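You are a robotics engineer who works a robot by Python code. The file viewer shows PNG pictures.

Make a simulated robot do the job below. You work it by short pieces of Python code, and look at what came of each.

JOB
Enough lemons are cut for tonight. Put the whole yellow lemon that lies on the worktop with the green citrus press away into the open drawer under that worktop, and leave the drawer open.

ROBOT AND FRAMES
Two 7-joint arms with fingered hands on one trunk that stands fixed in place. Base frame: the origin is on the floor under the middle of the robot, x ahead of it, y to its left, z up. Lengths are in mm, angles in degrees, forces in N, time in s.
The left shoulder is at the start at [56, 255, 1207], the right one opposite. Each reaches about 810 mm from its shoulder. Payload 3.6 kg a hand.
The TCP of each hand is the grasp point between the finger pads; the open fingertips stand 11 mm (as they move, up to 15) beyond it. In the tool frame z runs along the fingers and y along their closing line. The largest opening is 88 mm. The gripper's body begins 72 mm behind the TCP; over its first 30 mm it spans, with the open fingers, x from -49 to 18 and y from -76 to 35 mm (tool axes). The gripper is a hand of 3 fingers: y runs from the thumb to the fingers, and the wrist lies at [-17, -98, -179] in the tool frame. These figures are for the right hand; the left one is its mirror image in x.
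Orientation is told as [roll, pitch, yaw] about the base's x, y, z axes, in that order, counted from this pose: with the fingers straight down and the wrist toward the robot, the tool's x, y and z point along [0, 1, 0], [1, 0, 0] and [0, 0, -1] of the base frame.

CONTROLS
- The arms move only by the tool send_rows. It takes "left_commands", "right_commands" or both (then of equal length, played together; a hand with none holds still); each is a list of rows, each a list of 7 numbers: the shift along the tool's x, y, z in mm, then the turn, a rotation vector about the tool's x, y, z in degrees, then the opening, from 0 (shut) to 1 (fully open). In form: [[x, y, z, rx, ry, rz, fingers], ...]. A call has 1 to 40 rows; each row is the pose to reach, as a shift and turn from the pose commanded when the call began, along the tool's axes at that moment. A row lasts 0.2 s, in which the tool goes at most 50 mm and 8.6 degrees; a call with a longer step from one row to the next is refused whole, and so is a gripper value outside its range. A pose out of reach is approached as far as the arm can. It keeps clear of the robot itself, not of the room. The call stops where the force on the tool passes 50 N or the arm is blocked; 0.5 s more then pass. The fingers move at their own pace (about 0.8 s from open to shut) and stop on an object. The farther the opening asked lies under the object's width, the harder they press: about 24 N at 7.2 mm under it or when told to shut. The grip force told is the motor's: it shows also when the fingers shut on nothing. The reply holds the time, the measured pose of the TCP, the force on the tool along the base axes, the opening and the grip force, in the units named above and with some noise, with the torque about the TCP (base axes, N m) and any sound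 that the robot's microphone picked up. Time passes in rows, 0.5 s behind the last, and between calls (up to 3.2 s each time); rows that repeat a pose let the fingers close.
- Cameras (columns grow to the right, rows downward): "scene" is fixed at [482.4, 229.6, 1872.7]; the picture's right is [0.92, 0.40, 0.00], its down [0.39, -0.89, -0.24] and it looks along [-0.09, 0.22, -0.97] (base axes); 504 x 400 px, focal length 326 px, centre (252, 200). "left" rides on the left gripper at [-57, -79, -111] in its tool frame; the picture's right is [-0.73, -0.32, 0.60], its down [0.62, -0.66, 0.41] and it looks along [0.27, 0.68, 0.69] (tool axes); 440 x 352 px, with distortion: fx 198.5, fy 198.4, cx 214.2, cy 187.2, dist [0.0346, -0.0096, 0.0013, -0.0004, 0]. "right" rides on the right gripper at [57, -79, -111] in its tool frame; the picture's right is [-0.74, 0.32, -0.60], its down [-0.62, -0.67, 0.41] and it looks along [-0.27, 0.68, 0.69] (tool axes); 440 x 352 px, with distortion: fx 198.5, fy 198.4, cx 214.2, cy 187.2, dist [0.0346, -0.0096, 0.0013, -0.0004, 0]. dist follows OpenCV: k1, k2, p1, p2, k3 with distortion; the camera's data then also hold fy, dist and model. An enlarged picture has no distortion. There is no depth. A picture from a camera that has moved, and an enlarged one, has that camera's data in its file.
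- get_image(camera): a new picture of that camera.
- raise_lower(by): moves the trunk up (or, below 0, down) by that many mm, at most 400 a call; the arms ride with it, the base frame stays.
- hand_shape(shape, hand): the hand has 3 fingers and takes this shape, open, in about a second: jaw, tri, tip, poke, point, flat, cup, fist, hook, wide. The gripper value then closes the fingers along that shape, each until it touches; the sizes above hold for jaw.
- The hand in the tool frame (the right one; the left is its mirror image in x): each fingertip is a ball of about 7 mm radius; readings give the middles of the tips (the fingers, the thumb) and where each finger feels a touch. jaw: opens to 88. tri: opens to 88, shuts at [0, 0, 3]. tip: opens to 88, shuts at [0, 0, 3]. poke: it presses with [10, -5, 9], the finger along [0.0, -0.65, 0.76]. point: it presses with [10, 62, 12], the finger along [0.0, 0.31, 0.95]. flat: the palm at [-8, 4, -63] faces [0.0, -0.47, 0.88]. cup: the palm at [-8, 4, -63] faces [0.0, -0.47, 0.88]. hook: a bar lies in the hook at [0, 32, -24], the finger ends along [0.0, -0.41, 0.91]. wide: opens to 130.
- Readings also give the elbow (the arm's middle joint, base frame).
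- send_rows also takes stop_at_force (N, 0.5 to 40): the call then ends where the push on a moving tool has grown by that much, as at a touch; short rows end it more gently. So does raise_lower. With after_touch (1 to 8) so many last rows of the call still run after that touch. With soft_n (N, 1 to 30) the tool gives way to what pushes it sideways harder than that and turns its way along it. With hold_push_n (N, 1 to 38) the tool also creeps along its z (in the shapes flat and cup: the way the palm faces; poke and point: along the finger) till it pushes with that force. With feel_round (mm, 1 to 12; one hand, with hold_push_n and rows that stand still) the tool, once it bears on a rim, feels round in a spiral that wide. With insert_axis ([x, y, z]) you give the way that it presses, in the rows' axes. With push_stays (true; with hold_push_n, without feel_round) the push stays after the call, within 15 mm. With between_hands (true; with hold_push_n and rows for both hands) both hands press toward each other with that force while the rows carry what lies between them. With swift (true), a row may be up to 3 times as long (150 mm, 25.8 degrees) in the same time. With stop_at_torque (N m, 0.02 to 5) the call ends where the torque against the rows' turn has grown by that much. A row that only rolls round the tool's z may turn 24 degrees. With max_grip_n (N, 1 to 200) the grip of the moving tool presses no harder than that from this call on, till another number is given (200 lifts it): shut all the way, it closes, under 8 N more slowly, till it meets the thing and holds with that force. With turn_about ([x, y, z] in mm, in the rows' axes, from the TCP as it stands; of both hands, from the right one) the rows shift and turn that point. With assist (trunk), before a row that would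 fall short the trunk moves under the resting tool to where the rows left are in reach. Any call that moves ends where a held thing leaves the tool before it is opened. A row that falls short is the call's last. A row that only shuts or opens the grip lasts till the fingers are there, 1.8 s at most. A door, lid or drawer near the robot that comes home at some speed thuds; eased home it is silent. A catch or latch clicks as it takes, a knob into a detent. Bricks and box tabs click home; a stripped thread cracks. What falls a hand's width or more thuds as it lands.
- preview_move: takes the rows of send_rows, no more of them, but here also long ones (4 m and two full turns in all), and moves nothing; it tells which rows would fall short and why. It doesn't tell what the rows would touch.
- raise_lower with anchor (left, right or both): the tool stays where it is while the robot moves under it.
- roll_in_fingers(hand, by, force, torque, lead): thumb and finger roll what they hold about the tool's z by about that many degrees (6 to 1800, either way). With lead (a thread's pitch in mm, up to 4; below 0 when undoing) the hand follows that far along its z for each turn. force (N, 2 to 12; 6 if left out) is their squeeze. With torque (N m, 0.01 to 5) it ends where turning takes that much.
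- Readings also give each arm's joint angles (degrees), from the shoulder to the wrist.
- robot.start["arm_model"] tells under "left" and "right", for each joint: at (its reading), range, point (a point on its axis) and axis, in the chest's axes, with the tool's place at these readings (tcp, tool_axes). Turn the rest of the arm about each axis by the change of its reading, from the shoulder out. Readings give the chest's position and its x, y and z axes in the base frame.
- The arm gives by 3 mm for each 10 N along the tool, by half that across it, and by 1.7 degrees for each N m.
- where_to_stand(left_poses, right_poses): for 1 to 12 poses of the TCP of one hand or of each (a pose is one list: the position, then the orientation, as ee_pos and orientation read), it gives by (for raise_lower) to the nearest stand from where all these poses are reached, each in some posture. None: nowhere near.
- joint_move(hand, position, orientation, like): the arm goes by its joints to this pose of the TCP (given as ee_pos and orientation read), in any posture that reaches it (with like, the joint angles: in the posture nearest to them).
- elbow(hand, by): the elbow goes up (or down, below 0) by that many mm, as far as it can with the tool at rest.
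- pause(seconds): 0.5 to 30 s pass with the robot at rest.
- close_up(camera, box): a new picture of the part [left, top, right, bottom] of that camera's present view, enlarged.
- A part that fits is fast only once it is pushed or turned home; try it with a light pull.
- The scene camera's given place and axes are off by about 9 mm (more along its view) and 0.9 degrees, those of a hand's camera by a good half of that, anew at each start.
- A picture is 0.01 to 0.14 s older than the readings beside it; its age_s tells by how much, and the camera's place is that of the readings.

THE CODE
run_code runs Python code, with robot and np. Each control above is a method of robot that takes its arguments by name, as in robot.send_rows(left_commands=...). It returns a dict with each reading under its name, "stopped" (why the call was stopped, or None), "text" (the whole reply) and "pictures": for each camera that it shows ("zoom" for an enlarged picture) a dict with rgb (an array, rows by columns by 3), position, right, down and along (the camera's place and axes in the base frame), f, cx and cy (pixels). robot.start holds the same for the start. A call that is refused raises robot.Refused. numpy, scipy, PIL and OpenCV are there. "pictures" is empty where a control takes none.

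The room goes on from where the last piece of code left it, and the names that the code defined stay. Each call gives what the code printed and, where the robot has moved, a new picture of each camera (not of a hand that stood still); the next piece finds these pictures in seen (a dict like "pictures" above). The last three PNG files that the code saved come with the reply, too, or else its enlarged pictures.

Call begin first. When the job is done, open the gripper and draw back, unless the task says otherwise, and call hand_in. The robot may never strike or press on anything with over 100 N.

Request:
begin()

```text
The code runs in /workdir/runs/start0.
t: 0.0
left_ee_pos: [346.7, 454.4, 1184.5]
left_orientation: [-0.2, 0.1, 0.0]
left_force: [-0.1, -0.6, -0.6]
left_wrist_torque: [-0.03, -0.01, -0.02]
left_opening: 87.6
left_gripper_force: 0.0
left_shape: jaw
left_fingertips: [[-10.1, 51.4, 3.4], [9.9, 50.8, 2.9], [-1.0, -50.6, 0.9]]
left_joint angles: [11.6, 74.1, 42.7, 125.2, 84.8, -106.7, 24.8]
left_elbow: [84.6, 559.2, 1144.1]
right_ee_pos: [413.4, 30.1, 1181.8]
right_orientation: [-0.1, 0.1, 0.0]
right_force: [0.6, 0.6, -0.2]
right_wrist_torque: [-0.03, 0.01, 0.0]
right_opening: 88.0
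right_gripper_force: 0.1
right_shape: jaw
right_fingertips: [[10.3, 51.0, 3.0], [-10.1, 51.9, 2.8], [0.4, -51.4, 0.8]]
right_joint angles: [103.1, 5.1, -67.6, 108.2, 65.7, -115.4, 91.7]
right_elbow: [364.4, -255.6, 1261.5]
trunk travel left (down, up): [-350.0, 407.0]
chest position: [38.7, 1.9, 1208.0]
chest axes: [[0.9954, -0.0001, -0.0955], [0.0, 1.0, -0.0014], [0.0955, 0.0014, 0.9954]]
at 0 s; pictures: scene, right, left
```

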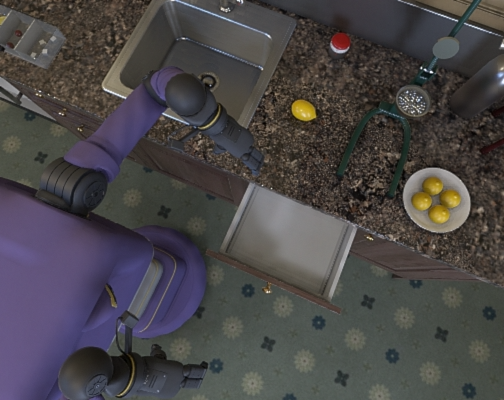

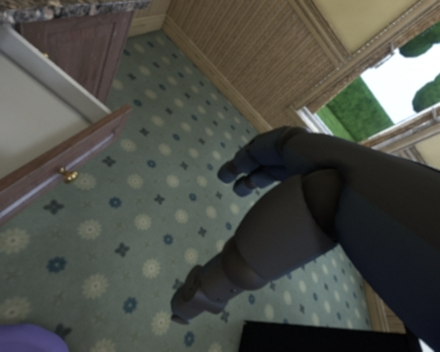

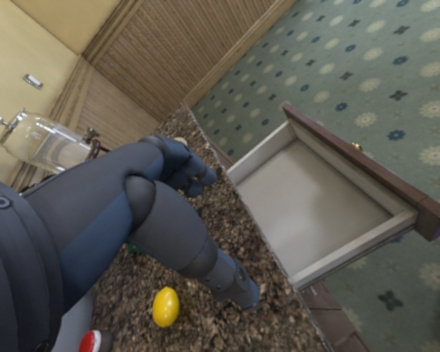

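```python
import numpy as np, cv2
from PIL import Image
print(robot.start.keys())
for k,v in robot.start['pictures'].items():
    print(k,{a:(b if a!='rgb' else b.shape) for a,b in v.items()})
print(robot.start['arm_model'])
r=robot.close_up(camera='scene',box=[200,0,504,240])
r2=robot.close_up(camera='scene',box=[190,160,390,330])
r3=robot.close_up(camera='scene',box=[270,80,340,140])
print(r['text'])
```

```text
dict_keys(['stopped', 'text', 't', 'left_ee_pos', 'left_orientation', 'left_force', 'left_wrist_torque', 'left_opening', 'left_gripper_force', 'left_shape', 'left_fingertips', 'left_joint angles', 'left_elbow', 'right_ee_pos', 'right_orientation', 'right_force', 'right_wrist_torque', 'right_opening', 'right_gripper_force', 'right_shape', 'right_fingertips', 'right_joint angles', 'right_elbow', 'trunk travel left (down, up)', 'chest position', 'chest axes', 'pictures', 'arm_model'])
scene {'position': array([ 482.4,  229.6, 1872.7]), 'right': array([0.9155, 0.4022, 0.    ]), 'down': array([ 0.3909, -0.8897, -0.2359]), 'along': array([-0.0949,  0.216 , -0.9718]), 'f': 326.2, 'cx': 252.0, 'cy': 200.0, 'age_s': 0.094, 'rgb': (400, 504, 3)}
right {'position': array([ 333.7,   87.5, 1293.5]), 'right': array([ 0.3198, -0.7335,  0.5998]), 'down': array([-0.6647, -0.6247, -0.4096]), 'along': array([ 0.6752, -0.2677, -0.6873]), 'f': 198.5, 'cx': 214.2, 'cy': 187.2, 'fy': 198.4, 'dist': array([ 0.0346, -0.0096,  0.0013, -0.0004,  0.    ]), 'model': 'radial', 'age_s': 0.107, 'rgb': (352, 440, 3)}
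left {'position': array([ 268.2,  396.7, 1296.1]), 'right': array([-0.3195, -0.7354, -0.5975]), 'down': array([-0.6661,  0.6228, -0.4103]), 'along': array([ 0.6739,  0.2668, -0.689 ]), 'f': 198.5, 'cx': 214.2, 'cy': 187.2, 'fy': 198.4, 'dist': array([ 0.0346, -0.0096,  0.0013, -0.0004,  0.    ]), 'model': 'radial', 'age_s': 0.096, 'rgb': (352, 440, 3)}
{'left': {'at': [11.64, 74.1, 42.72, 125.19, 84.82, -106.66, 24.81], 'range': [[-66.0, 170.0], [-23.0, 147.0], [-147.0, 147.0], [2.0, 144.0], [-164.0, 164.0], [-115.0, 115.0], [-172.0, 172.0]], 'point': [[16.7, 184.8, 0.9], [16.7, 252.9, 1.0], [21.9, 342.9, -24.0], [51.2, 558.4, -59.2], [103.5, 547.3, 21.3], [191.0, 468.3, 177.7], [228.2, 468.4, 137.2]], 'axis': [[0.0001, -1.0, -0.0014], [0.9789, -0.0002, 0.2044], [-0.0558, -0.9621, 0.2668], [0.8085, -0.2003, -0.5533], [-0.4465, 0.4034, -0.7986], [-0.3087, -0.9072, -0.2857], [-0.6765, -0.0017, 0.7364]], 'slides': [False, False, False, False, False, False, False], 'tcp': [305.7, 451.9, 9.1], 'tool_axes': [[-0.0004, 1.0, 0.002], [0.9953, 0.0002, 0.0971], [0.0971, 0.002, -0.9953]]}, 'right': {'at': [103.12, 5.1, -67.64, 108.2, 65.69, -115.42, 91.7], 'range': [[-66.0, 170.0], [-23.0, 147.0], [-147.0, 147.0], [2.0, 144.0], [-164.0, 164.0], [-115.0, 115.0], [-172.0, 172.0]], 'point': [[16.8, -188.3, 0.4], [16.8, -256.4, 0.3], [107.5, -264.7, 21.7], [319.0, -257.3, 83.0], [317.3, -168.2, 120.5], [256.6, 8.5, 179.1], [293.8, 8.6, 138.6]], 'axis': [[0.0001, -1.0, -0.0014], [0.2296, 0.0014, -0.9733], [0.9694, -0.0891, 0.2285], [-0.2452, -0.3803, 0.8918], [-0.3099, 0.9024, 0.2996], [0.7362, 0.0283, 0.6762], [0.6764, 0.0012, -0.7365]], 'slides': [False, False, False, False, False, False, False], 'tcp': [371.3, 25.5, 10.5], 'tool_axes': [[0.0002, 1.0, 0.0018], [0.9953, -0.0004, 0.0969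], [0.0969, 0.0018, -0.9953]]}}
1.66 times; it has an f, cx and cy of its own
at 0 s; pictures: 002_zoom.png, 003_zoom.png, 004_zoom.png
```

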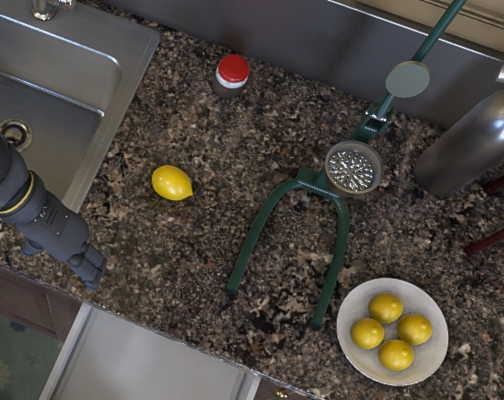

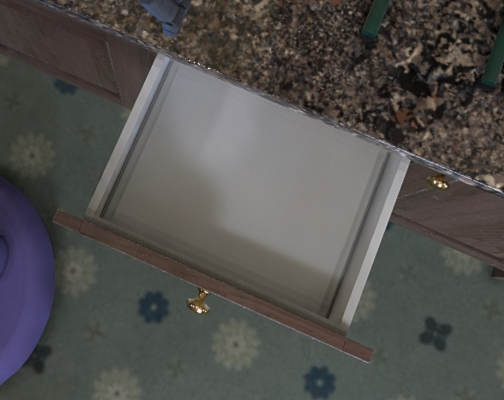

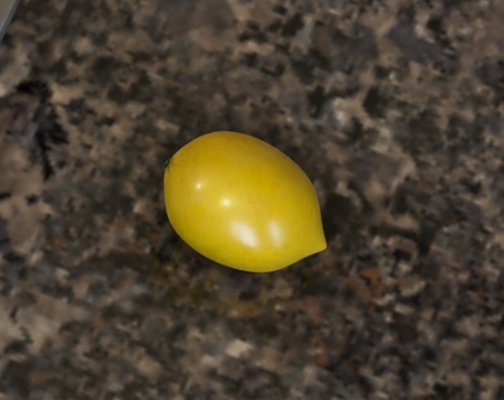

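```python
def ray(p,u,v):
    if 'dist' in p and p.get('dist') is not None:
        K=np.array([[p['f'],0,p['cx']],[0,p.get('fy',p['f']),p['cy']],[0,0,1]])
        x,y=cv2.undistortPoints(np.array([[[u,v]]],float),K,np.array(p['dist'],float))[0,0]
    else:
        x=(u-p['cx'])/p['f'];y=(v-p['cy'])/p['f']
    d=np.array(p['along'])+x*np.array(p['right'])+y*np.array(p['down'])
    return np.array(p['position'],float),d/np.linalg.norm(d)
def tri(rs):
    A=np.zeros((3,3));b=np.zeros(3)
    for o,d in rs:
        M=np.eye(3)-np.outer(d,d);A+=M;b+=M@o
    x=np.linalg.solve(A,b)
    return x.round(1),[round(float(np.linalg.norm(np.cross(x-o,d))),1) for o,d in rs]
def onz(p,u,v,z):
    o,d=ray(p,u,v);return (o+d*(z-o[2])/d[2]).round(1)
def proj(p,X):
    q=np.array(X,float)-p['position'];z=q@p['along'];x=q@p['right']/z;y=q@p['down']/z
    if p.get('dist') is not None:
        k1,k2,p1,p2,k3=p['dist'];r2=x*x+y*y;g=1+k1*r2+k2*r2*r2
        x,y=x*g+2*p1*x*y+p2*(r2+2*x*x),y*g+p1*(r2+2*y*y)+2*p2*x*y
    return np.array([p['cx']+p['f']*x,p['cy']+p.get('fy',p['f'])*y])
P0=robot.start['pictures']
S,L,Rr=P0['scene'],P0['left'],P0['right']
print('lemon',tri([ray(S,304,110),ray(L,166,307)]))
print('knob',tri([ray(S,268.5,290),ray(L,357,147),ray(Rr,68,175)]))
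print('front R end',tri([ray(S,338,313),ray(L,285,103),ray(Rr,130,107)]))
def up(p,name,k=3,box=None):
    im=Image.fromarray(p['rgb'])
    if box: im=im.crop(box)
    im.resize((im.width*k,im.height*k),Image.BICUBIC).save(name)
up(L,'l.png');up(Rr,'r.png');up(S,'s.png')
```

```text
lemon (array([426.2, 766.7, 940.4]), [3.5, 3.5])
knob (array([542.9, 219.5, 813.5]), [0.8, 2.5, 2.4])
front R end (array([752.5, 244.2, 881.5]), [5.0, 6.5, 8.2])
at 0 s; pictures: l.png, r.png, s.png
```

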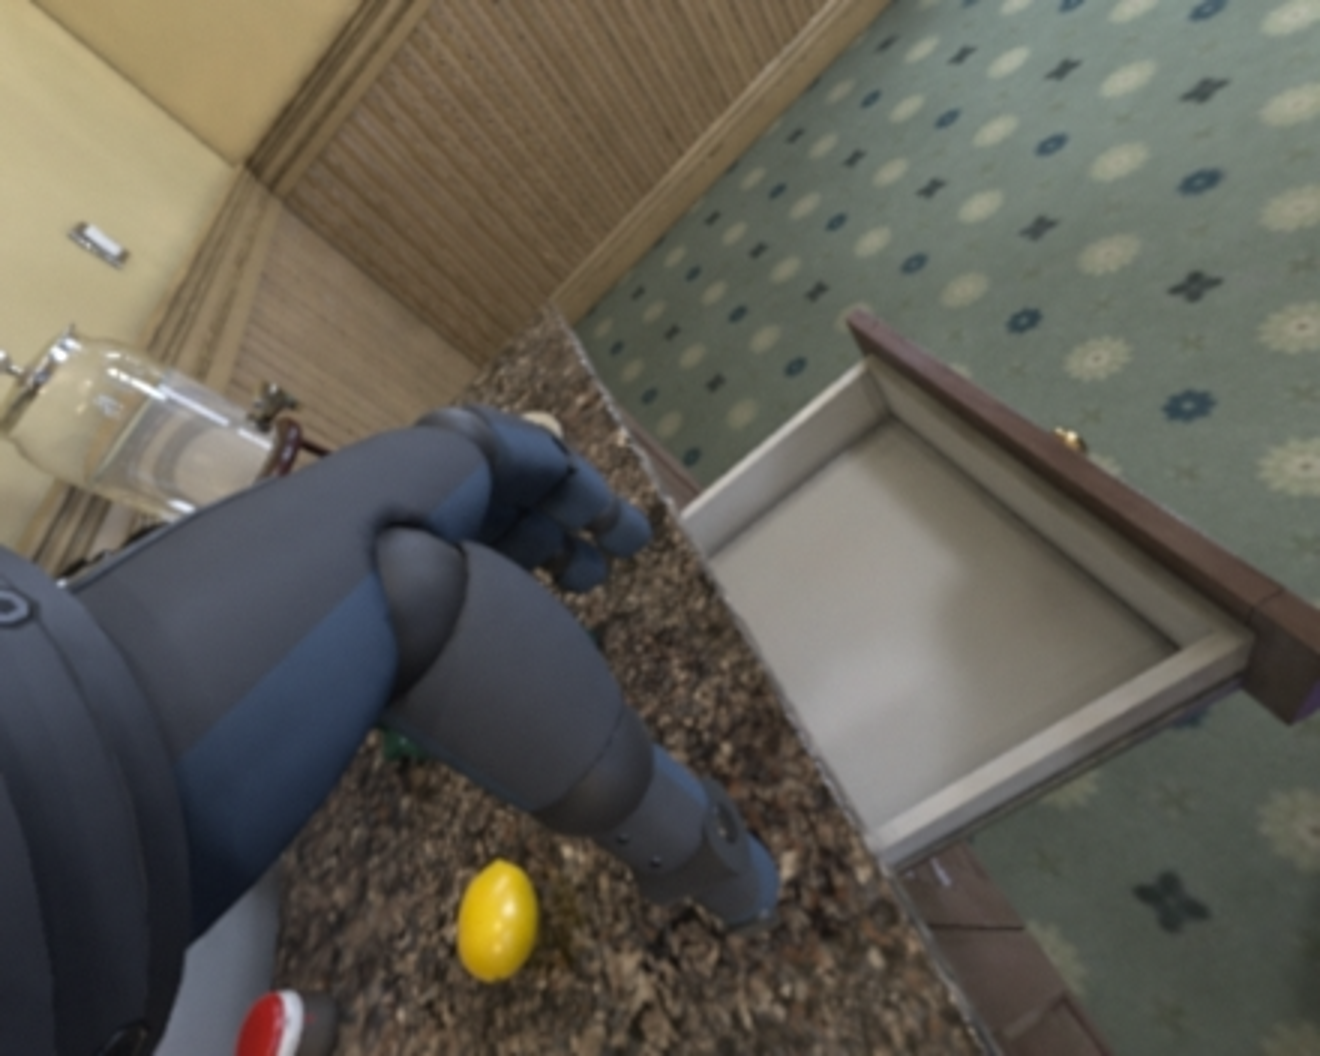

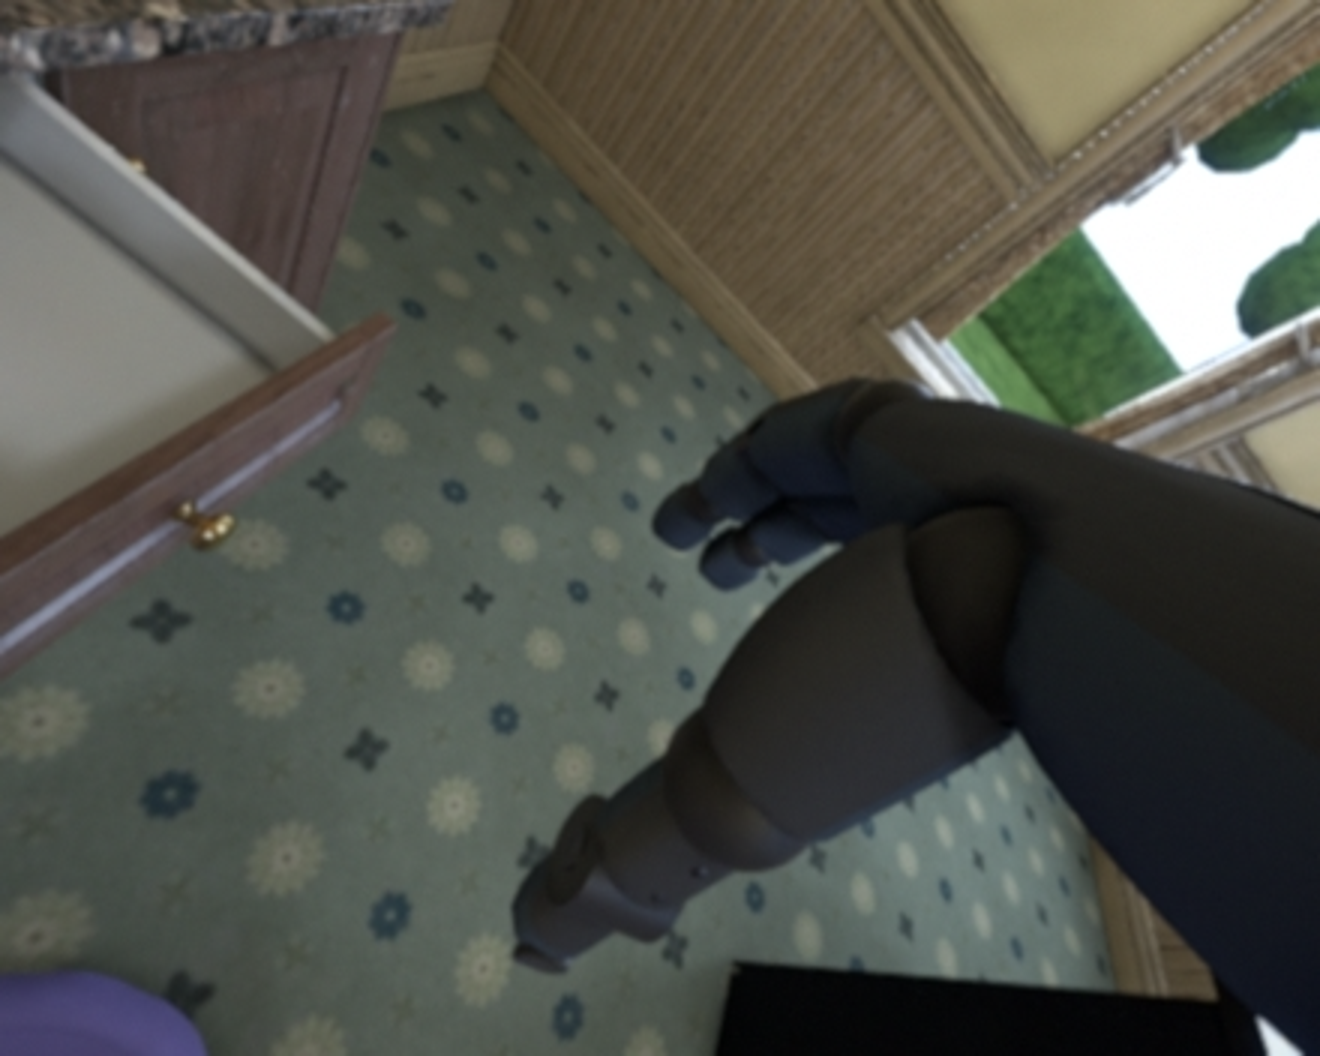

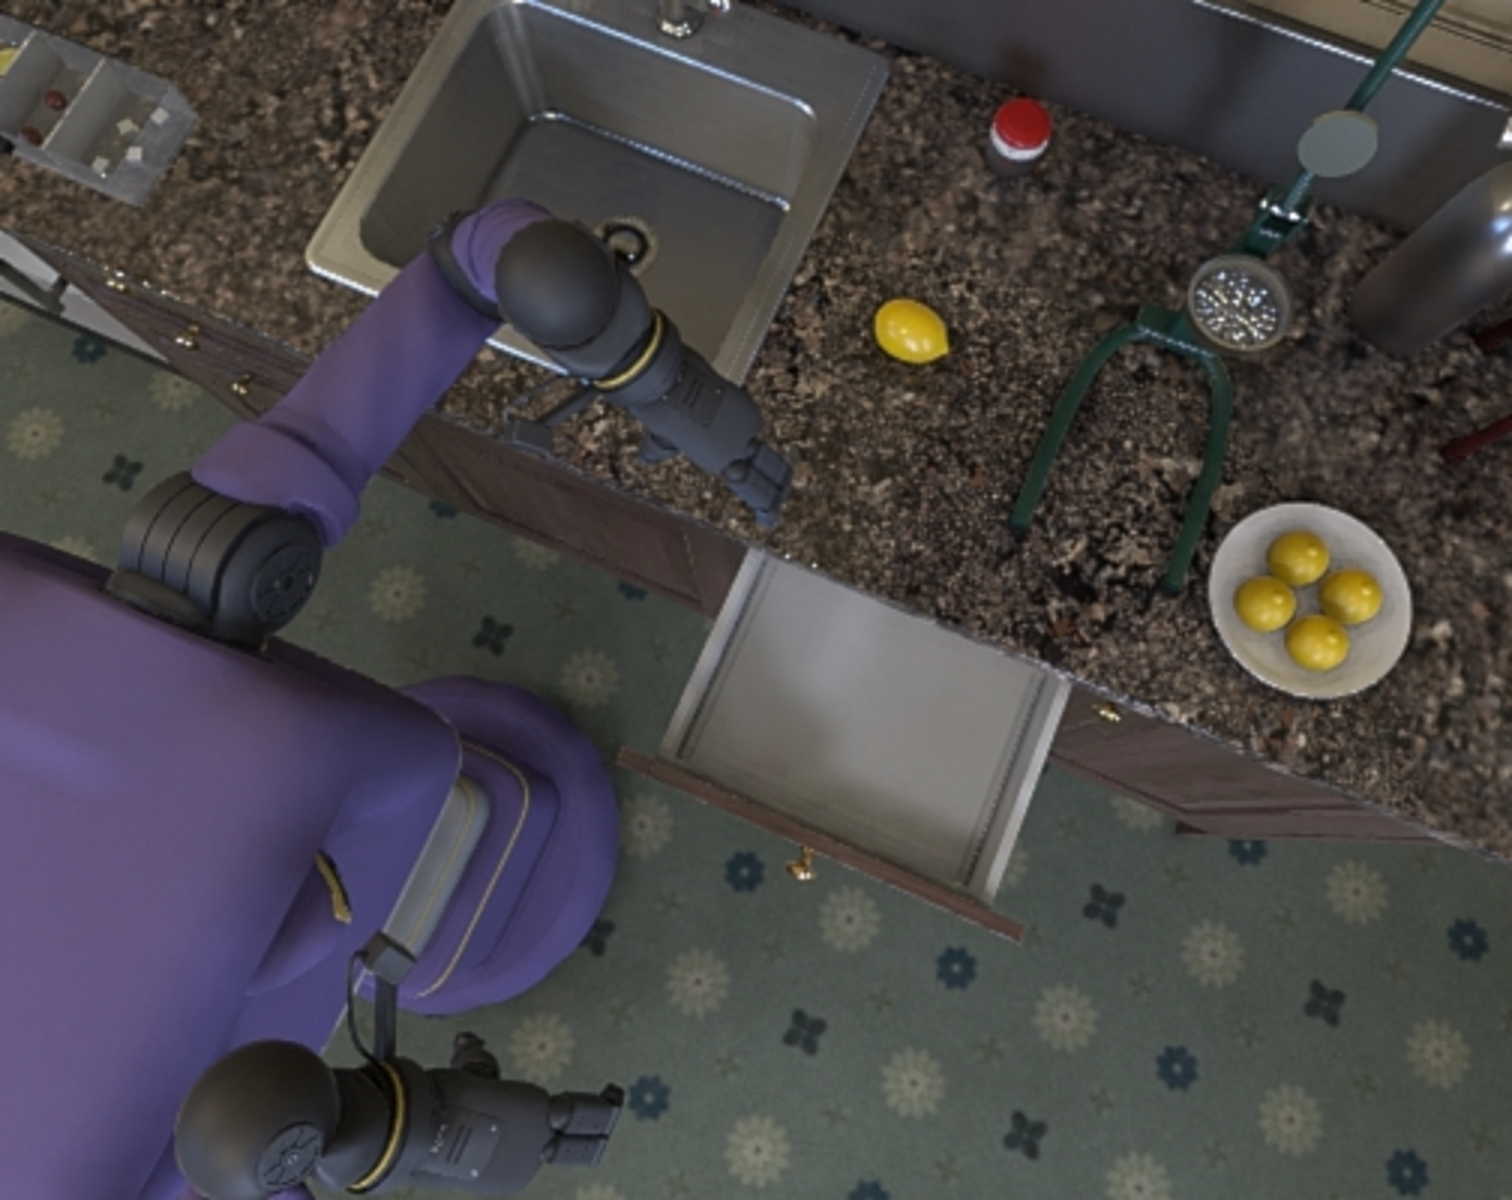

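```python
r=robot.close_up(camera='scene',box=[390,160,490,240])
r=robot.close_up(camera='scene',box=[0,0,250,200])
r=robot.close_up(camera='left',box=[0,80,260,290])
```

```text
at 0 s; pictures: 005_zoom.png, 006_zoom.png, 007_zoom.png
```

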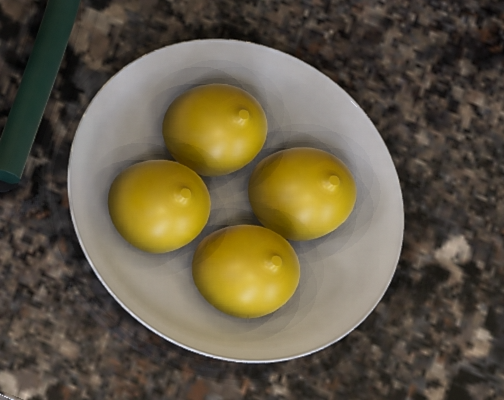

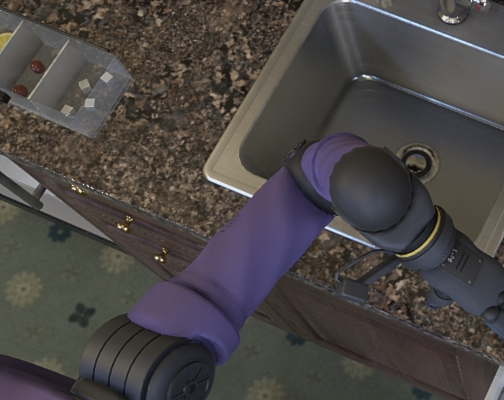

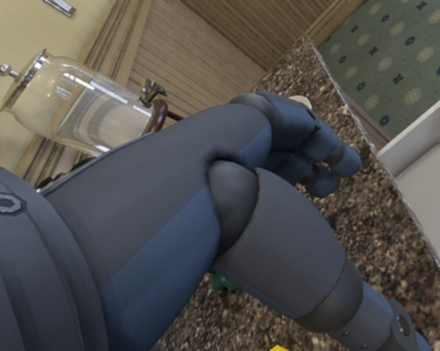

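```python
z=robot.close_up(camera='scene',box=[270,80,340,140])['pictures']['zoom']
zl=robot.close_up(camera='left',box=[135,280,197,335])['pictures']['zoom']
def yellow(p):
    h=cv2.cvtColor(p['rgb'],cv2.COLOR_RGB2HSV)
    m=((h[...,0]>15)&(h[...,0]<38)&(h[...,1]>130)&(h[...,2]>75)).astype(np.uint8)
    m=cv2.morphologyEx(m,cv2.MORPH_OPEN,np.ones((3,3),np.uint8))
    cs,_=cv2.findContours(m,cv2.RETR_EXTERNAL,cv2.CHAIN_APPROX_NONE)
    c=max(cs,key=cv2.contourArea);return c,cv2.fitEllipse(c)
c,e=yellow(z);c2,e2=yellow(zl);print(e,e2)
X,_=tri([ray(z,*e[0]),ray(zl,*e2[0])]);print(X,_)
pts=np.array([onz(z,u,v,X[2]) for u,v in c[:,0]])
print(cv2.fitEllipse(pts[:,:2].astype(np.float32)),cv2.minAreaRect(pts[:,:2].astype(np.float32)))
print('tip',onz(z,326,247,X[2]),'stem',onz(z,167,163,X[2]))
# drawer
print('side R top at front',tri([ray(S,985/3,900/3),ray(L,864/3,362/3),ray(Rr,325/3,340/3)]))
print('floor R front',tri([ray(S,962/3,878/3),ray(L,893/3,415/3)]))
print('floor L front',tri([ray(S,688/3,760/3),ray(L,1180/3,650/3)]))
print('side L top at front',tri([ray(S,661/3,752/3),ray(L,1252/3,634/3)]))
for uv in [(750,545),(1070,680),(500,437),(1400,820)]:
    print('edge',[onz(S,uv[0]/3,uv[1]/3,zz) for zz in (900,912,925)])
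for uv in [(680,515),(890,868),(1000,1050),(555,310)]:
    print('edgeL',[onz(L,uv[0]/3,uv[1]/3,zz) for zz in (900,912,925)])
print('jar',tri([ray(S,1022/3,125/3),ray(L,262/3,1030/3)]))
print('press foot',onz(S,1018/3,535/3,912),onz(S,1170/3,590/3,912))
for yaw in (0,45,60,75,90):
    print(yaw,robot.where_to_stand(left_poses=[[426,767,940,0,0,yaw],[426,767,1080,0,0,yaw],[540,390,1050,0,0,yaw],[540,390,830,0,0,yaw]])['text'])
```

```text
((242.41636657714844, 202.6781463623047), (128.67356872558594, 171.44500732421875), 119.41260528564453) ((219.83250427246094, 176.41416931152344), (175.46157836914062, 250.96209716796875), 6.861086845397949)
[425.1 764.8 941.8] [2.8, 2.8]
((423.1289367675781, 767.5958862304688), (66.13078308105469, 81.9345703125), 74.05168151855469) ((422.3368835449219, 767.4552612304688), (69.94091796875, 78.22205352783203), 48.93875503540039)
tip [467.7 761.8 941.8] stem [382.9 772.3 941.8]
side R top at front (array([719.7, 269.3, 849.7]), [4.2, 4.6, 4.2])
floor R front (array([701.5, 279. , 780.6]), [1.1, 1.1])
floor L front (array([383.2, 277.8, 789.9]), [3.3, 3.3])
side L top at front (array([358.7, 268.2, 860.9]), [0.4, 0.4])
edge [array([358.1, 497. , 900. ]), array([359.6, 493.7, 912. ]), array([361.3, 490.2, 925. ])]
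edge [array([708.9, 496.9, 900. ]), array([706.1, 493.6, 912. ]), array([703.1, 490. , 925. ])]
edge [array([ 65.7, 499.7, 900. ]), array([ 70.8, 496.4, 912. ]), array([ 76.4, 492.8, 925. ])]
edge [array([1047.6,  496. ,  900. ]), array([1040.6,  492.7,  912. ]), array([1033. ,  489.1,  925. ])]
edgeL [array([670.9, 494.7, 900. ]), array([658.7, 491.8, 912. ]), array([645.5, 488.5, 925. ])]
edgeL [array([339.3, 494.2, 900. ]), array([337.2, 491.3, 912. ]), array([334.9, 488.1, 925. ])]
edgeL [array([255.2, 493.4, 900. ]), array([255.6, 490.5, 912. ]), array([256. , 487.3, 925. ])]
edgeL [array([1192.2,  500.4,  900. ]), array([1164.2,  497.3,  912. ]), array([1133.9,  493.9,  925. ])]
jar (array([ 450. , 1017.7,  974.1]), [6.5, 6.5])
press foot [607.2 614.2 912. ] [768.2 621.3 912. ]
0 by: None
45 by: -100.0
60 by: -100.0
75 by: -100.0
90 by: -100.0
at 0 s; pictures: scene, 008_zoom.png, 009_zoom.png
```

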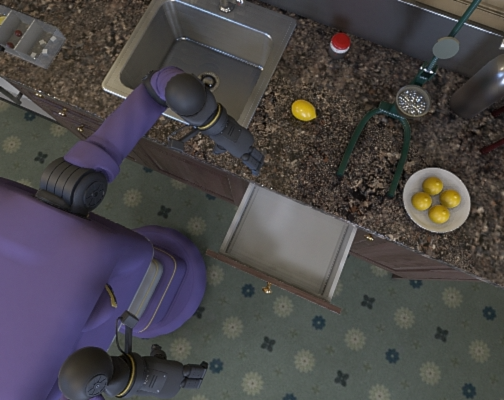

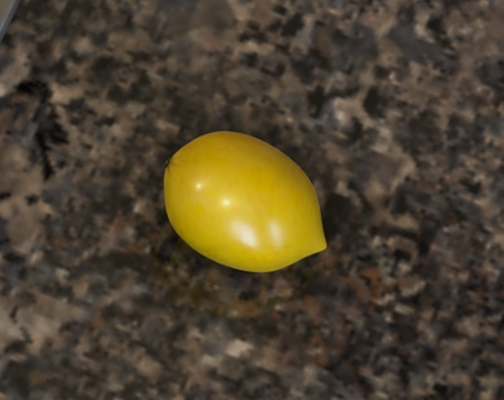

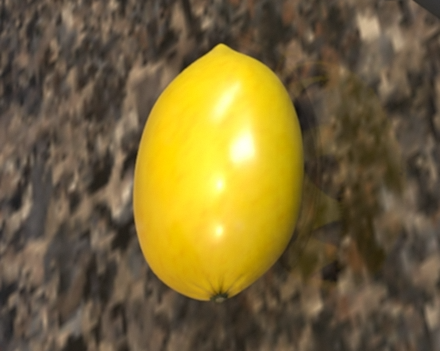

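```python
from scipy.spatial.transform import Rotation as Rot
R0=np.array([[0,1,0],[1,0,0],[0,0,-1]],float).T
def Rm(o): return Rot.from_euler('xyz',o,degrees=True).as_matrix()@R0
st=dict(robot.start)
def show(r):
    global st
    st=r
    print({k:r.get(k) for k in ['stopped','left_ee_pos','left_orientation','left_force','left_opening','left_gripper_force','left_elbow','left_joint angles','chest position']})
def rows_to(p,o,g,step=25,astep=5,hold=0):
    p0=np.array(st['left_ee_pos'],float);Rc=Rm(st['left_orientation'])
    d=Rc.T@(np.array(p,float)-p0)
    rv=Rot.from_matrix(Rc.T@Rm(o)).as_rotvec(degrees=True)
    n=int(max(1,np.ceil(np.linalg.norm(d)/step),np.ceil(np.linalg.norm(rv)/astep)))
    rows=[[*(d*i/n),*(rv*i/n),g] for i in range(1,n+1)]
    rows+= [rows[-1]]*hold
    return [[float(x) for x in r] for r in rows]
r=robot.raise_lower(by=-100);show(r);print(r['text'])
rows=rows_to([425,745,1090],[0,0,83],1)
print(robot.preview_move(left_commands=rows)['text'])
```

```text
{'stopped': None, 'left_ee_pos': [347.4, 455.6, 1084.2], 'left_orientation': [-0.2, 0.1, 0.0], 'left_force': [0.2, 0.1, 0.3], 'left_opening': 87.6, 'left_gripper_force': 0.1, 'left_elbow': [120.4, 552.3, 1015.4], 'left_joint angles': [19.6, 68.9, 47.4, 128.8, 86.1, -115.7, 24.8], 'chest position': [70.4, 1.7, 1107.9]}
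t: 2.4
left_ee_pos: [347.4, 455.6, 1084.2]
left_orientation: [-0.2, 0.1, 0.0]
left_force: [0.2, 0.1, 0.3]
left_wrist_torque: [-0.02, -0.02, 0.01]
left_opening: 87.6
left_gripper_force: 0.1
left_shape: jaw
left_fingertips: [[-10.1, 51.4, 3.4], [9.9, 50.8, 2.9], [-1.0, -50.6, 0.9]]
left_joint angles: [19.6, 68.9, 47.4, 128.8, 86.1, -115.7, 24.8]
left_elbow: [120.4, 552.3, 1015.4]
right_ee_pos: [412.4, 29.0, 1081.9]
right_orientation: [-0.1, 0.1, 0.0]
right_force: [0.0, 0.5, 0.1]
right_wrist_torque: [-0.02, -0.01, 0.01]
right_opening: 88.0
right_gripper_force: 0.1
right_shape: jaw
right_fingertips: [[10.3, 51.0, 3.0], [-10.1, 51.9, 2.8], [0.4, -51.4, 0.8]]
right_joint angles: [111.3, 4.8, -69.0, 112.7, 71.4, -115.7, 98.8]
right_elbow: [392.9, -256.5, 1178.0]
trunk travel left (down, up): [-250.0, 507.0]
chest position: [70.4, 1.7, 1107.9]
chest axes: [[0.9843, -0.0002, -0.1764], [0.0, 1.0, -0.0015], [0.1764, 0.0014, 0.9843]]
every row is in reach
left fingertips at the last pose, as now bent (base frame): [[440.0, 793.0, 1090.0], [420.0, 795.0, 1090.0], [417.0, 693.0, 1092.0]]
at 2 s; pictures: scene, right, left
```

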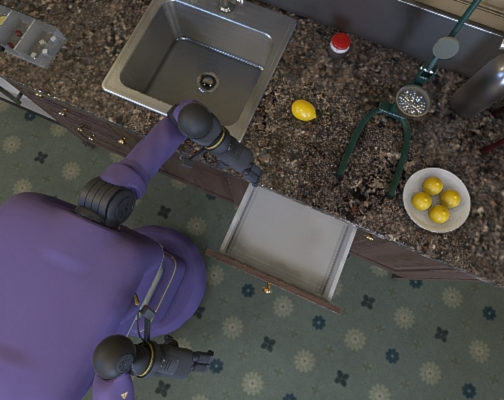

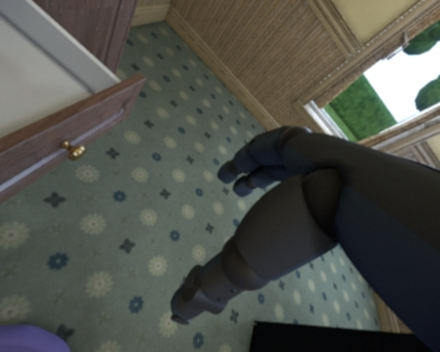

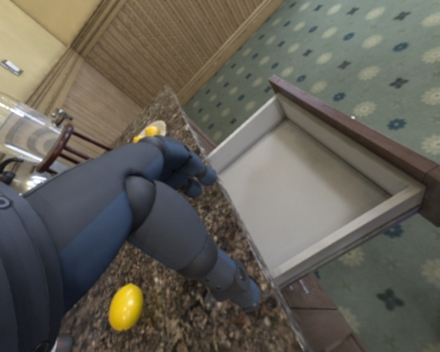

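```python
LA=seen['left']
r=robot.elbow(hand='left',by=80);show(r)
rows=rows_to([390,600,1090],[0,0,42],1)
r=robot.send_rows(left_commands=rows);show(r)
```

```text
{'stopped': None, 'left_ee_pos': [347.7, 455.9, 1084.1], 'left_orientation': [-0.2, 0.1, 0.0], 'left_force': [1.2, 0.9, 0.6], 'left_opening': 87.6, 'left_gripper_force': 0.0, 'left_elbow': [32.9, 563.4, 1093.8], 'left_joint angles': [-50.3, 74.8, 100.6, 129.4, 93.9, -91.8, 24.5], 'chest position': [67.5, 1.4, 1117.4]}
{'stopped': None, 'left_ee_pos': [389.5, 600.0, 1091.4], 'left_orientation': [0.3, 0.0, 42.1], 'left_force': [0.0, 0.3, 0.8], 'left_opening': 87.6, 'left_gripper_force': 0.1, 'left_elbow': [62.9, 566.7, 1105.0], 'left_joint angles': [-51.8, 81.1, 97.1, 109.2, 68.2, -99.6, 42.8], 'chest position': [69.3, 1.1, 1112.3]}
at 7 s; pictures: scene, left
```

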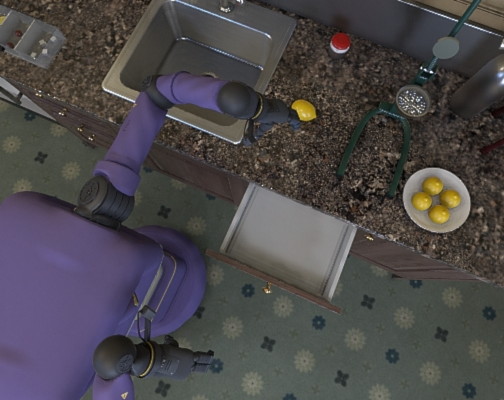

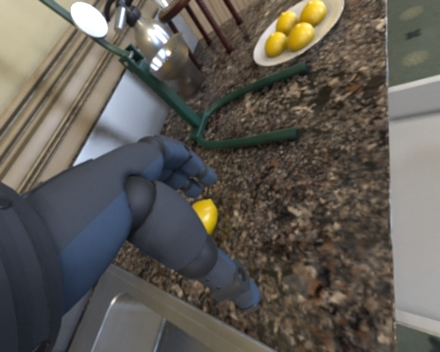

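```python
rows=rows_to([425,760,1040],[0,0,83],1,hold=1)
print(robot.preview_move(left_commands=rows)['text'])
r=robot.send_rows(left_commands=rows);show(r)
```

```text
every row is in reach
left fingertips at the last pose, as now bent (base frame): [[441.0, 808.0, 1038.0], [421.0, 810.0, 1038.0], [418.0, 708.0, 1040.0]]
{'stopped': None, 'left_ee_pos': [426.6, 758.9, 1039.5], 'left_orientation': [-0.1, -0.1, 83.0], 'left_force': [0.7, 0.4, -0.2], 'left_opening': 87.6, 'left_gripper_force': 0.1, 'left_elbow': [133.5, 563.1, 1132.2], 'left_joint angles': [-56.5, 94.8, 84.3, 71.2, 51.7, -91.7, 62.4], 'chest position': [67.8, 2.7, 1118.6]}
at 10 s; pictures: scene, left
```

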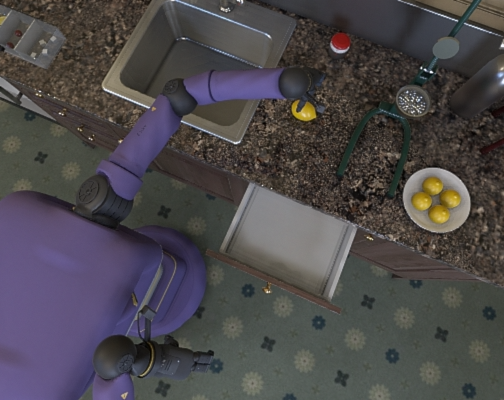

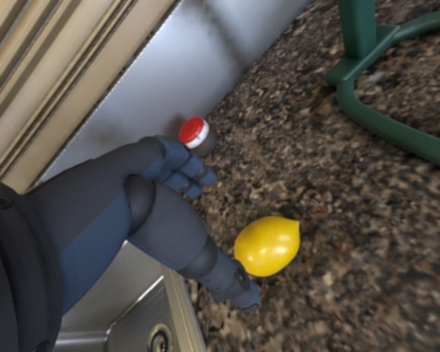

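```python
LB=seen['left']
zb=robot.close_up(camera='left',box=[215,200,325,290])['pictures']['zoom']
cb,eb=yellow(zb);print(eb)
def crop_yellow(p,box):
    q=dict(p);im=np.zeros_like(p['rgb']);x0,y0,x1,y1=box;im[y0:y1,x0:x1]=p['rgb'][y0:y1,x0:x1];q['rgb']=im
    return yellow(q)
ca,ea=crop_yellow(LA,(95,270,160,345));print(ea)
print(tri([ray(zb,*eb[0]),ray(zl,*e2[0])]),tri([ray(zb,*eb[0]),ray(LA,*ea[0])]),tri([ray(zb,*eb[0]),ray(z,*e[0])]))
print(tri([ray(zb,*eb[0]),ray(zl,*e2[0]),ray(LA,*ea[0]),ray(z,*e[0])]))
# ellipsoid fit on silhouettes
from scipy.optimize import least_squares
views=[(zb,cb,1.0),(zl,c2,0.6),(LA,ca,0.6),(z,c,0.3)]
RS=[]
for p,cc,w in views:
    cc=cc[:,0];idx=np.linspace(0,len(cc)-1,40).astype(int)
    RS+= [(*ray(p,*map(float,cc[i])),w) for i in idx]
def res(x):
    C=x[:3];a,b,th=x[3:6];Rz=Rot.from_euler('z',th,degrees=True).as_matrix();M=np.diag([1/a,1/b,1/b])@Rz.T
    out=[]
    for o,d,w in RS:
        oo=M@(o-C);dd=M@d;dd/=np.linalg.norm(dd);out.append(w*b*(np.linalg.norm(np.cross(oo,dd))-1))
    return out
s=least_squares(res,[425,765,940,40,28,-7]);print(s.x.round(1),np.std(s.fun))
```

```text
((210.2609405517578, 177.14913940429688), (214.37428283691406, 275.04034423828125), 56.892189025878906)
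((125.49592590332031, 307.0005187988281), (32.51197814941406, 49.970985412597656), 20.910993576049805)
(array([428.5, 768.1, 936.1]), [0.5, 0.5]) (array([429.9, 766.3, 938.5]), [1.5, 1.5]) (array([423.5, 777.1, 921.3]), [2.3, 2.3])
(array([427.6, 766.3, 939. ]), [1.5, 1.3, 3.5, 4.9])
[429.  768.6 936.3  39.5  28.7 -11.1] 1.4251258016613482
at 10 s; pictures: 025_zoom.png
```

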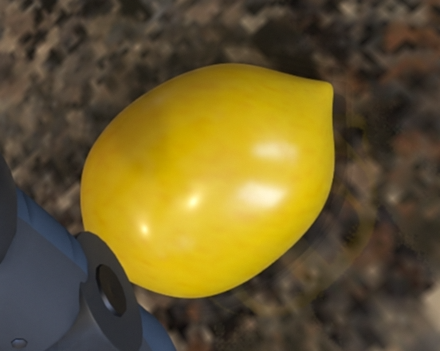

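```python
rows=rows_to([429,768,1020],[0,0,80],1,step=12)
r=robot.send_rows(left_commands=rows);show(r)
rows=rows_to([429,768,980],[0,0,80],1,step=10,hold=1)
r=robot.send_rows(left_commands=rows,stop_at_force=6);show(r)
rows=rows_to([429,768,935],[0,0,80],1,step=10,hold=1)
print(robot.preview_move(left_commands=rows)['text'])
```

```text
{'stopped': None, 'left_ee_pos': [427.9, 766.8, 1022.4], 'left_orientation': [-0.1, 0.1, 79.9], 'left_force': [-0.1, -0.2, -0.4], 'left_opening': 87.6, 'left_gripper_force': 0.0, 'left_elbow': [128.4, 560.8, 1133.2], 'left_joint angles': [-57.6, 94.0, 82.6, 70.0, 53.5, -86.7, 59.8], 'chest position': [67.4, 2.6, 1118.6]}
{'stopped': None, 'left_ee_pos': [428.9, 767.9, 979.8], 'left_orientation': [-0.1, 0.1, 79.9], 'left_force': [-0.3, -0.6, 0.4], 'left_opening': 87.6, 'left_gripper_force': 0.1, 'left_elbow': [123.6, 563.9, 1126.0], 'left_joint angles': [-60.8, 92.5, 78.1, 71.5, 55.1, -80.8, 64.1], 'chest position': [67.5, 2.6, 1118.6]}
every row is in reach
left fingertips at the last pose, as now bent (base frame): [[447.0, 817.0, 932.0], [427.0, 821.0, 932.0], [419.0, 718.0, 934.0]]
at 14 s; pictures: scene, left
```

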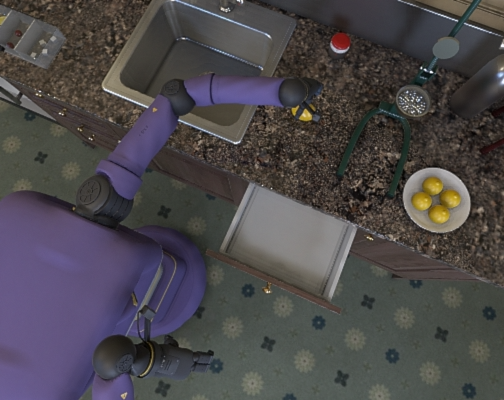

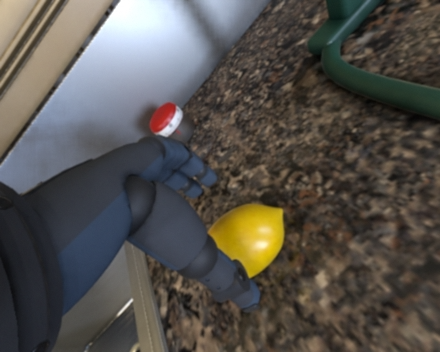

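```python
def overlay(p,x,name):
    C=x[:3];a,b,th=x[3:6];Rz=Rot.from_euler('z',th,degrees=True).as_matrix()
    im=cv2.resize(p['rgb'],None,fx=3,fy=3,interpolation=cv2.INTER_CUBIC).copy()
    u=np.random.randn(3000,3);u/=np.linalg.norm(u,axis=1)[:,None]
    pts=np.array([proj(p,C+Rz@(q*[a,b,b])) for q in u])*3+1
    h=cv2.convexHull(pts.astype(np.int32));cv2.polylines(im,[h],True,(255,0,0),1)
    Image.fromarray(im).save(name)
overlay(seen['left'],s.x,'o1.png')
rows=rows_to([429,768,936],[0,0,80],1,step=5,hold=1)
r=robot.send_rows(left_commands=rows,stop_at_force=4);show(r);print(r['text'])
```

```text
{'stopped': None, 'left_ee_pos': [428.2, 768.3, 936.4], 'left_orientation': [-0.1, 0.1, 79.9], 'left_force': [-0.9, 0.1, 0.1], 'left_opening': 87.6, 'left_gripper_force': 0.1, 'left_elbow': [122.9, 565.5, 1116.6], 'left_joint angles': [-64.0, 91.9, 73.2, 72.2, 56.4, -74.4, 68.8], 'chest position': [67.5, 2.7, 1118.6]}
t: 16.2
left_ee_pos: [428.2, 768.3, 936.4]
left_orientation: [-0.1, 0.1, 79.9]
left_force: [-0.9, 0.1, 0.1]
left_wrist_torque: [0.05, 0.0, 0.02]
left_opening: 87.6
left_gripper_force: 0.1
left_shape: jaw
left_fingertips: [[-10.1, 51.4, 3.4], [9.9, 50.8, 2.9], [-1.0, -50.6, 0.9]]
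left_joint angles: [-64.0, 91.9, 73.2, 72.2, 56.4, -74.4, 68.8]
left_elbow: [122.9, 565.5, 1116.6]
right_ee_pos: [412.6, 29.0, 1080.7]
right_orientation: [-0.1, 0.1, 0.0]
right_force: [0.6, 0.2, -0.2]
right_wrist_torque: [0.04, 0.0, -0.02]
right_opening: 88.0
right_gripper_force: 0.0
right_shape: jaw
right_fingertips: [[10.3, 51.0, 3.0], [-10.1, 51.9, 2.8], [0.4, -51.4, 0.8]]
right_joint angles: [109.6, 5.3, -70.1, 113.3, 70.1, -114.9, 98.8]
right_elbow: [390.2, -257.8, 1179.9]
left joints allow a turn about the tool's z of: [90.0, -60.0]
trunk travel left (down, up): [-260.0, 497.0]
chest position: [67.5, 2.7, 1118.6]
chest axes: [[0.9859, -0.0003, -0.1675], [0.0, 1.0, -0.0018], [0.1675, 0.0018, 0.9859]]
at 16 s; pictures: scene, left, o1.png
```

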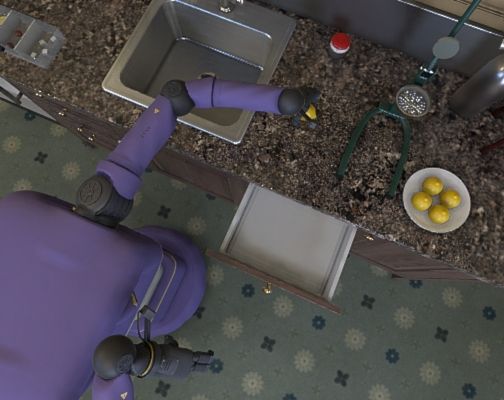

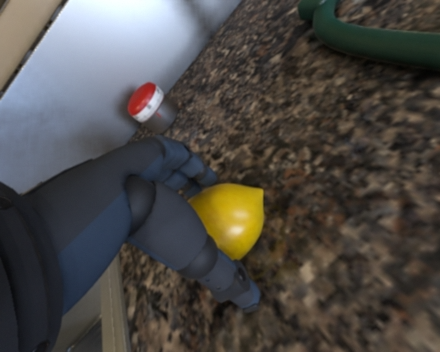

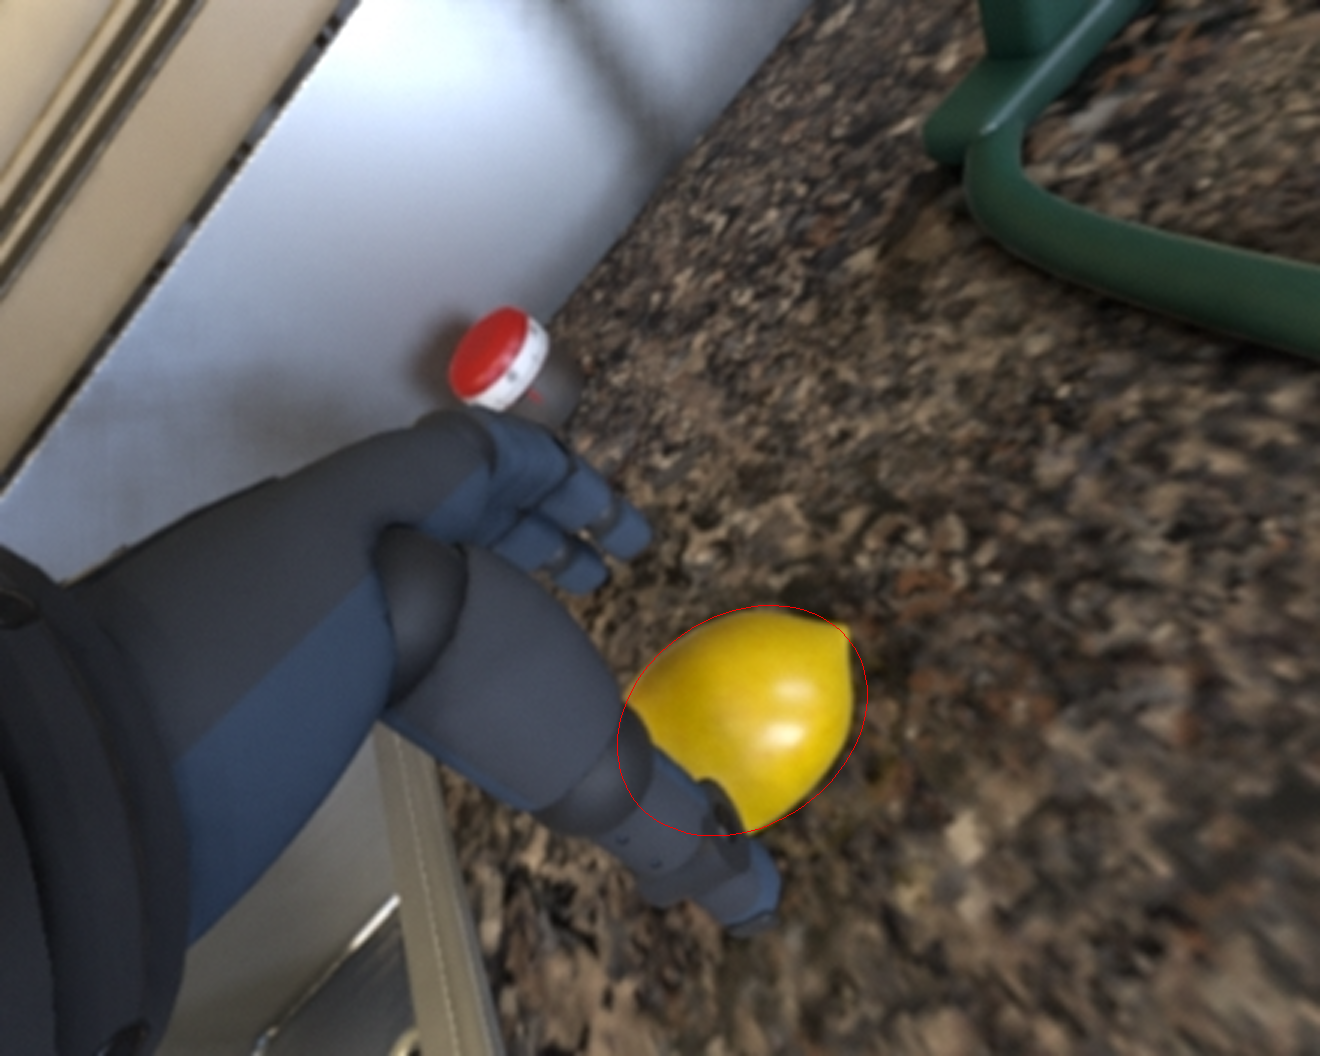

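```python
rows=rows_to([426.5,768,934],[0,0,80],1,step=2,hold=1)
r=robot.send_rows(left_commands=rows,stop_at_force=4);show(r)
r=robot.send_rows(left_commands=[[0,0,0,0,0,0,g] for g in (0.85,0.75,0.68,0.6,0.4,0,0)],max_grip_n=12);show(r);print(r['text'])
```

```text
{'stopped': None, 'left_ee_pos': [425.8, 769.2, 933.2], 'left_orientation': [-0.1, 0.1, 79.9], 'left_force': [0.1, 0.2, -0.2], 'left_opening': 87.6, 'left_gripper_force': 0.0, 'left_elbow': [121.6, 566.7, 1113.8], 'left_joint angles': [-64.2, 91.5, 73.0, 72.7, 56.3, -74.2, 69.1], 'chest position': [67.4, 2.7, 1118.6]}
{'stopped': None, 'left_ee_pos': [426.1, 769.2, 932.8], 'left_orientation': [-0.1, 0.2, 79.9], 'left_force': [-0.6, 0.0, -0.4], 'left_opening': 46.9, 'left_gripper_force': 11.6, 'left_elbow': [121.6, 566.7, 1113.8], 'left_joint angles': [-64.2, 91.5, 73.0, 72.7, 56.3, -74.2, 69.1], 'chest position': [67.6, 2.8, 1118.6]}
t: 19.5
left_ee_pos: [426.1, 769.2, 932.8]
left_orientation: [-0.1, 0.2, 79.9]
left_force: [-0.6, 0.0, -0.4]
left_mean force: [-0.19, 0.06, 0.05]
left_wrist_torque: [-0.01, 0.0, 0.0]
left_opening: 46.9
left_gripper_force: 11.6
left_shape: jaw
left_fingertips: [[-9.7, 32.3, 3.1], [10.0, 31.6, 3.4], [0.3, -29.9, 2.0]]
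left_touch: [[-8.6, 26.9, 2.3], [7.6, 27.3, 0.2], [1.4, -25.4, 0.9]]
left_joint angles: [-64.2, 91.5, 73.0, 72.7, 56.3, -74.2, 69.1]
left_elbow: [121.6, 566.7, 1113.8]
right_ee_pos: [412.7, 29.1, 1080.7]
right_orientation: [-0.1, 0.1, 0.0]
right_force: [-1.1, -0.5, 1.2]
right_mean force: [0.14, 0.08, -0.15]
right_wrist_torque: [-0.01, -0.01, 0.04]
right_opening: 88.0
right_gripper_force: 0.0
right_shape: jaw
right_fingertips: [[10.3, 51.0, 3.0], [-10.1, 51.9, 2.8], [0.4, -51.4, 0.8]]
right_joint angles: [109.6, 5.3, -70.1, 113.3, 70.1, -114.9, 98.8]
right_elbow: [390.2, -257.8, 1179.9]
left joints allow a turn about the tool's z of: [90.0, -60.0]
trunk travel left (down, up): [-260.0, 497.0]
chest position: [67.6, 2.8, 1118.6]
chest axes: [[0.9859, -0.0003, -0.1676], [0.0, 1.0, -0.002], [0.1676, 0.0019, 0.9859]]
at 20 s; pictures: scene, left
```

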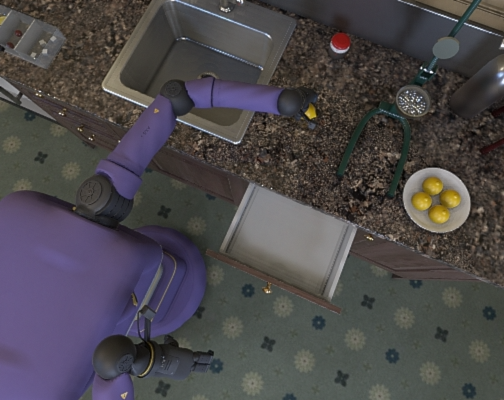

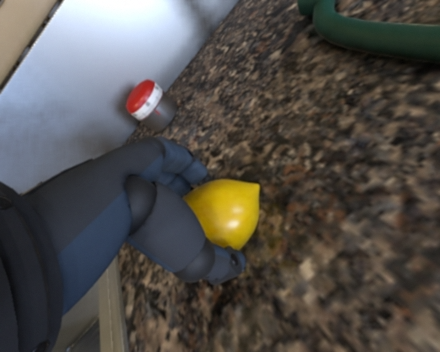

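```python
rows=rows_to([426,769,955],[0,0,80],0,step=4,hold=2)
r=robot.send_rows(left_commands=rows);show(r)
r=robot.pause(seconds=1.0);show(r);print(r.get('left_mean force'),r.get('left_touch'),r['left_fingertips'])
```

```text
{'stopped': None, 'left_ee_pos': [427.2, 767.0, 956.5], 'left_orientation': [0.4, -0.4, 80.4], 'left_force': [-0.5, -0.2, -1.2], 'left_opening': 46.8, 'left_gripper_force': 11.8, 'left_elbow': [121.8, 568.2, 1119.8], 'left_joint angles': [-61.4, 91.8, 74.3, 72.8, 55.2, -78.1, 67.5], 'chest position': [67.5, 2.8, 1118.6]}
{'stopped': None, 'left_ee_pos': [427.0, 767.1, 956.2], 'left_orientation': [0.4, -0.4, 80.4], 'left_force': [0.0, 0.2, -1.6], 'left_opening': 46.2, 'left_gripper_force': 11.7, 'left_elbow': [121.8, 568.2, 1119.8], 'left_joint angles': [-61.4, 91.8, 74.3, 72.8, 55.2, -78.1, 67.5], 'chest position': [67.5, 2.8, 1118.6]}
[0.12, 0.06, -1.1] [[-8.8, 26.9, 1.8], [7.9, 27.1, -0.8], [-0.5, -25.5, 1.1]] [[-9.7, 32.3, 3.1], [10.0, 31.6, 3.4], [-1.1, -30.5, 1.5]]
at 22 s; pictures: scene, left
```

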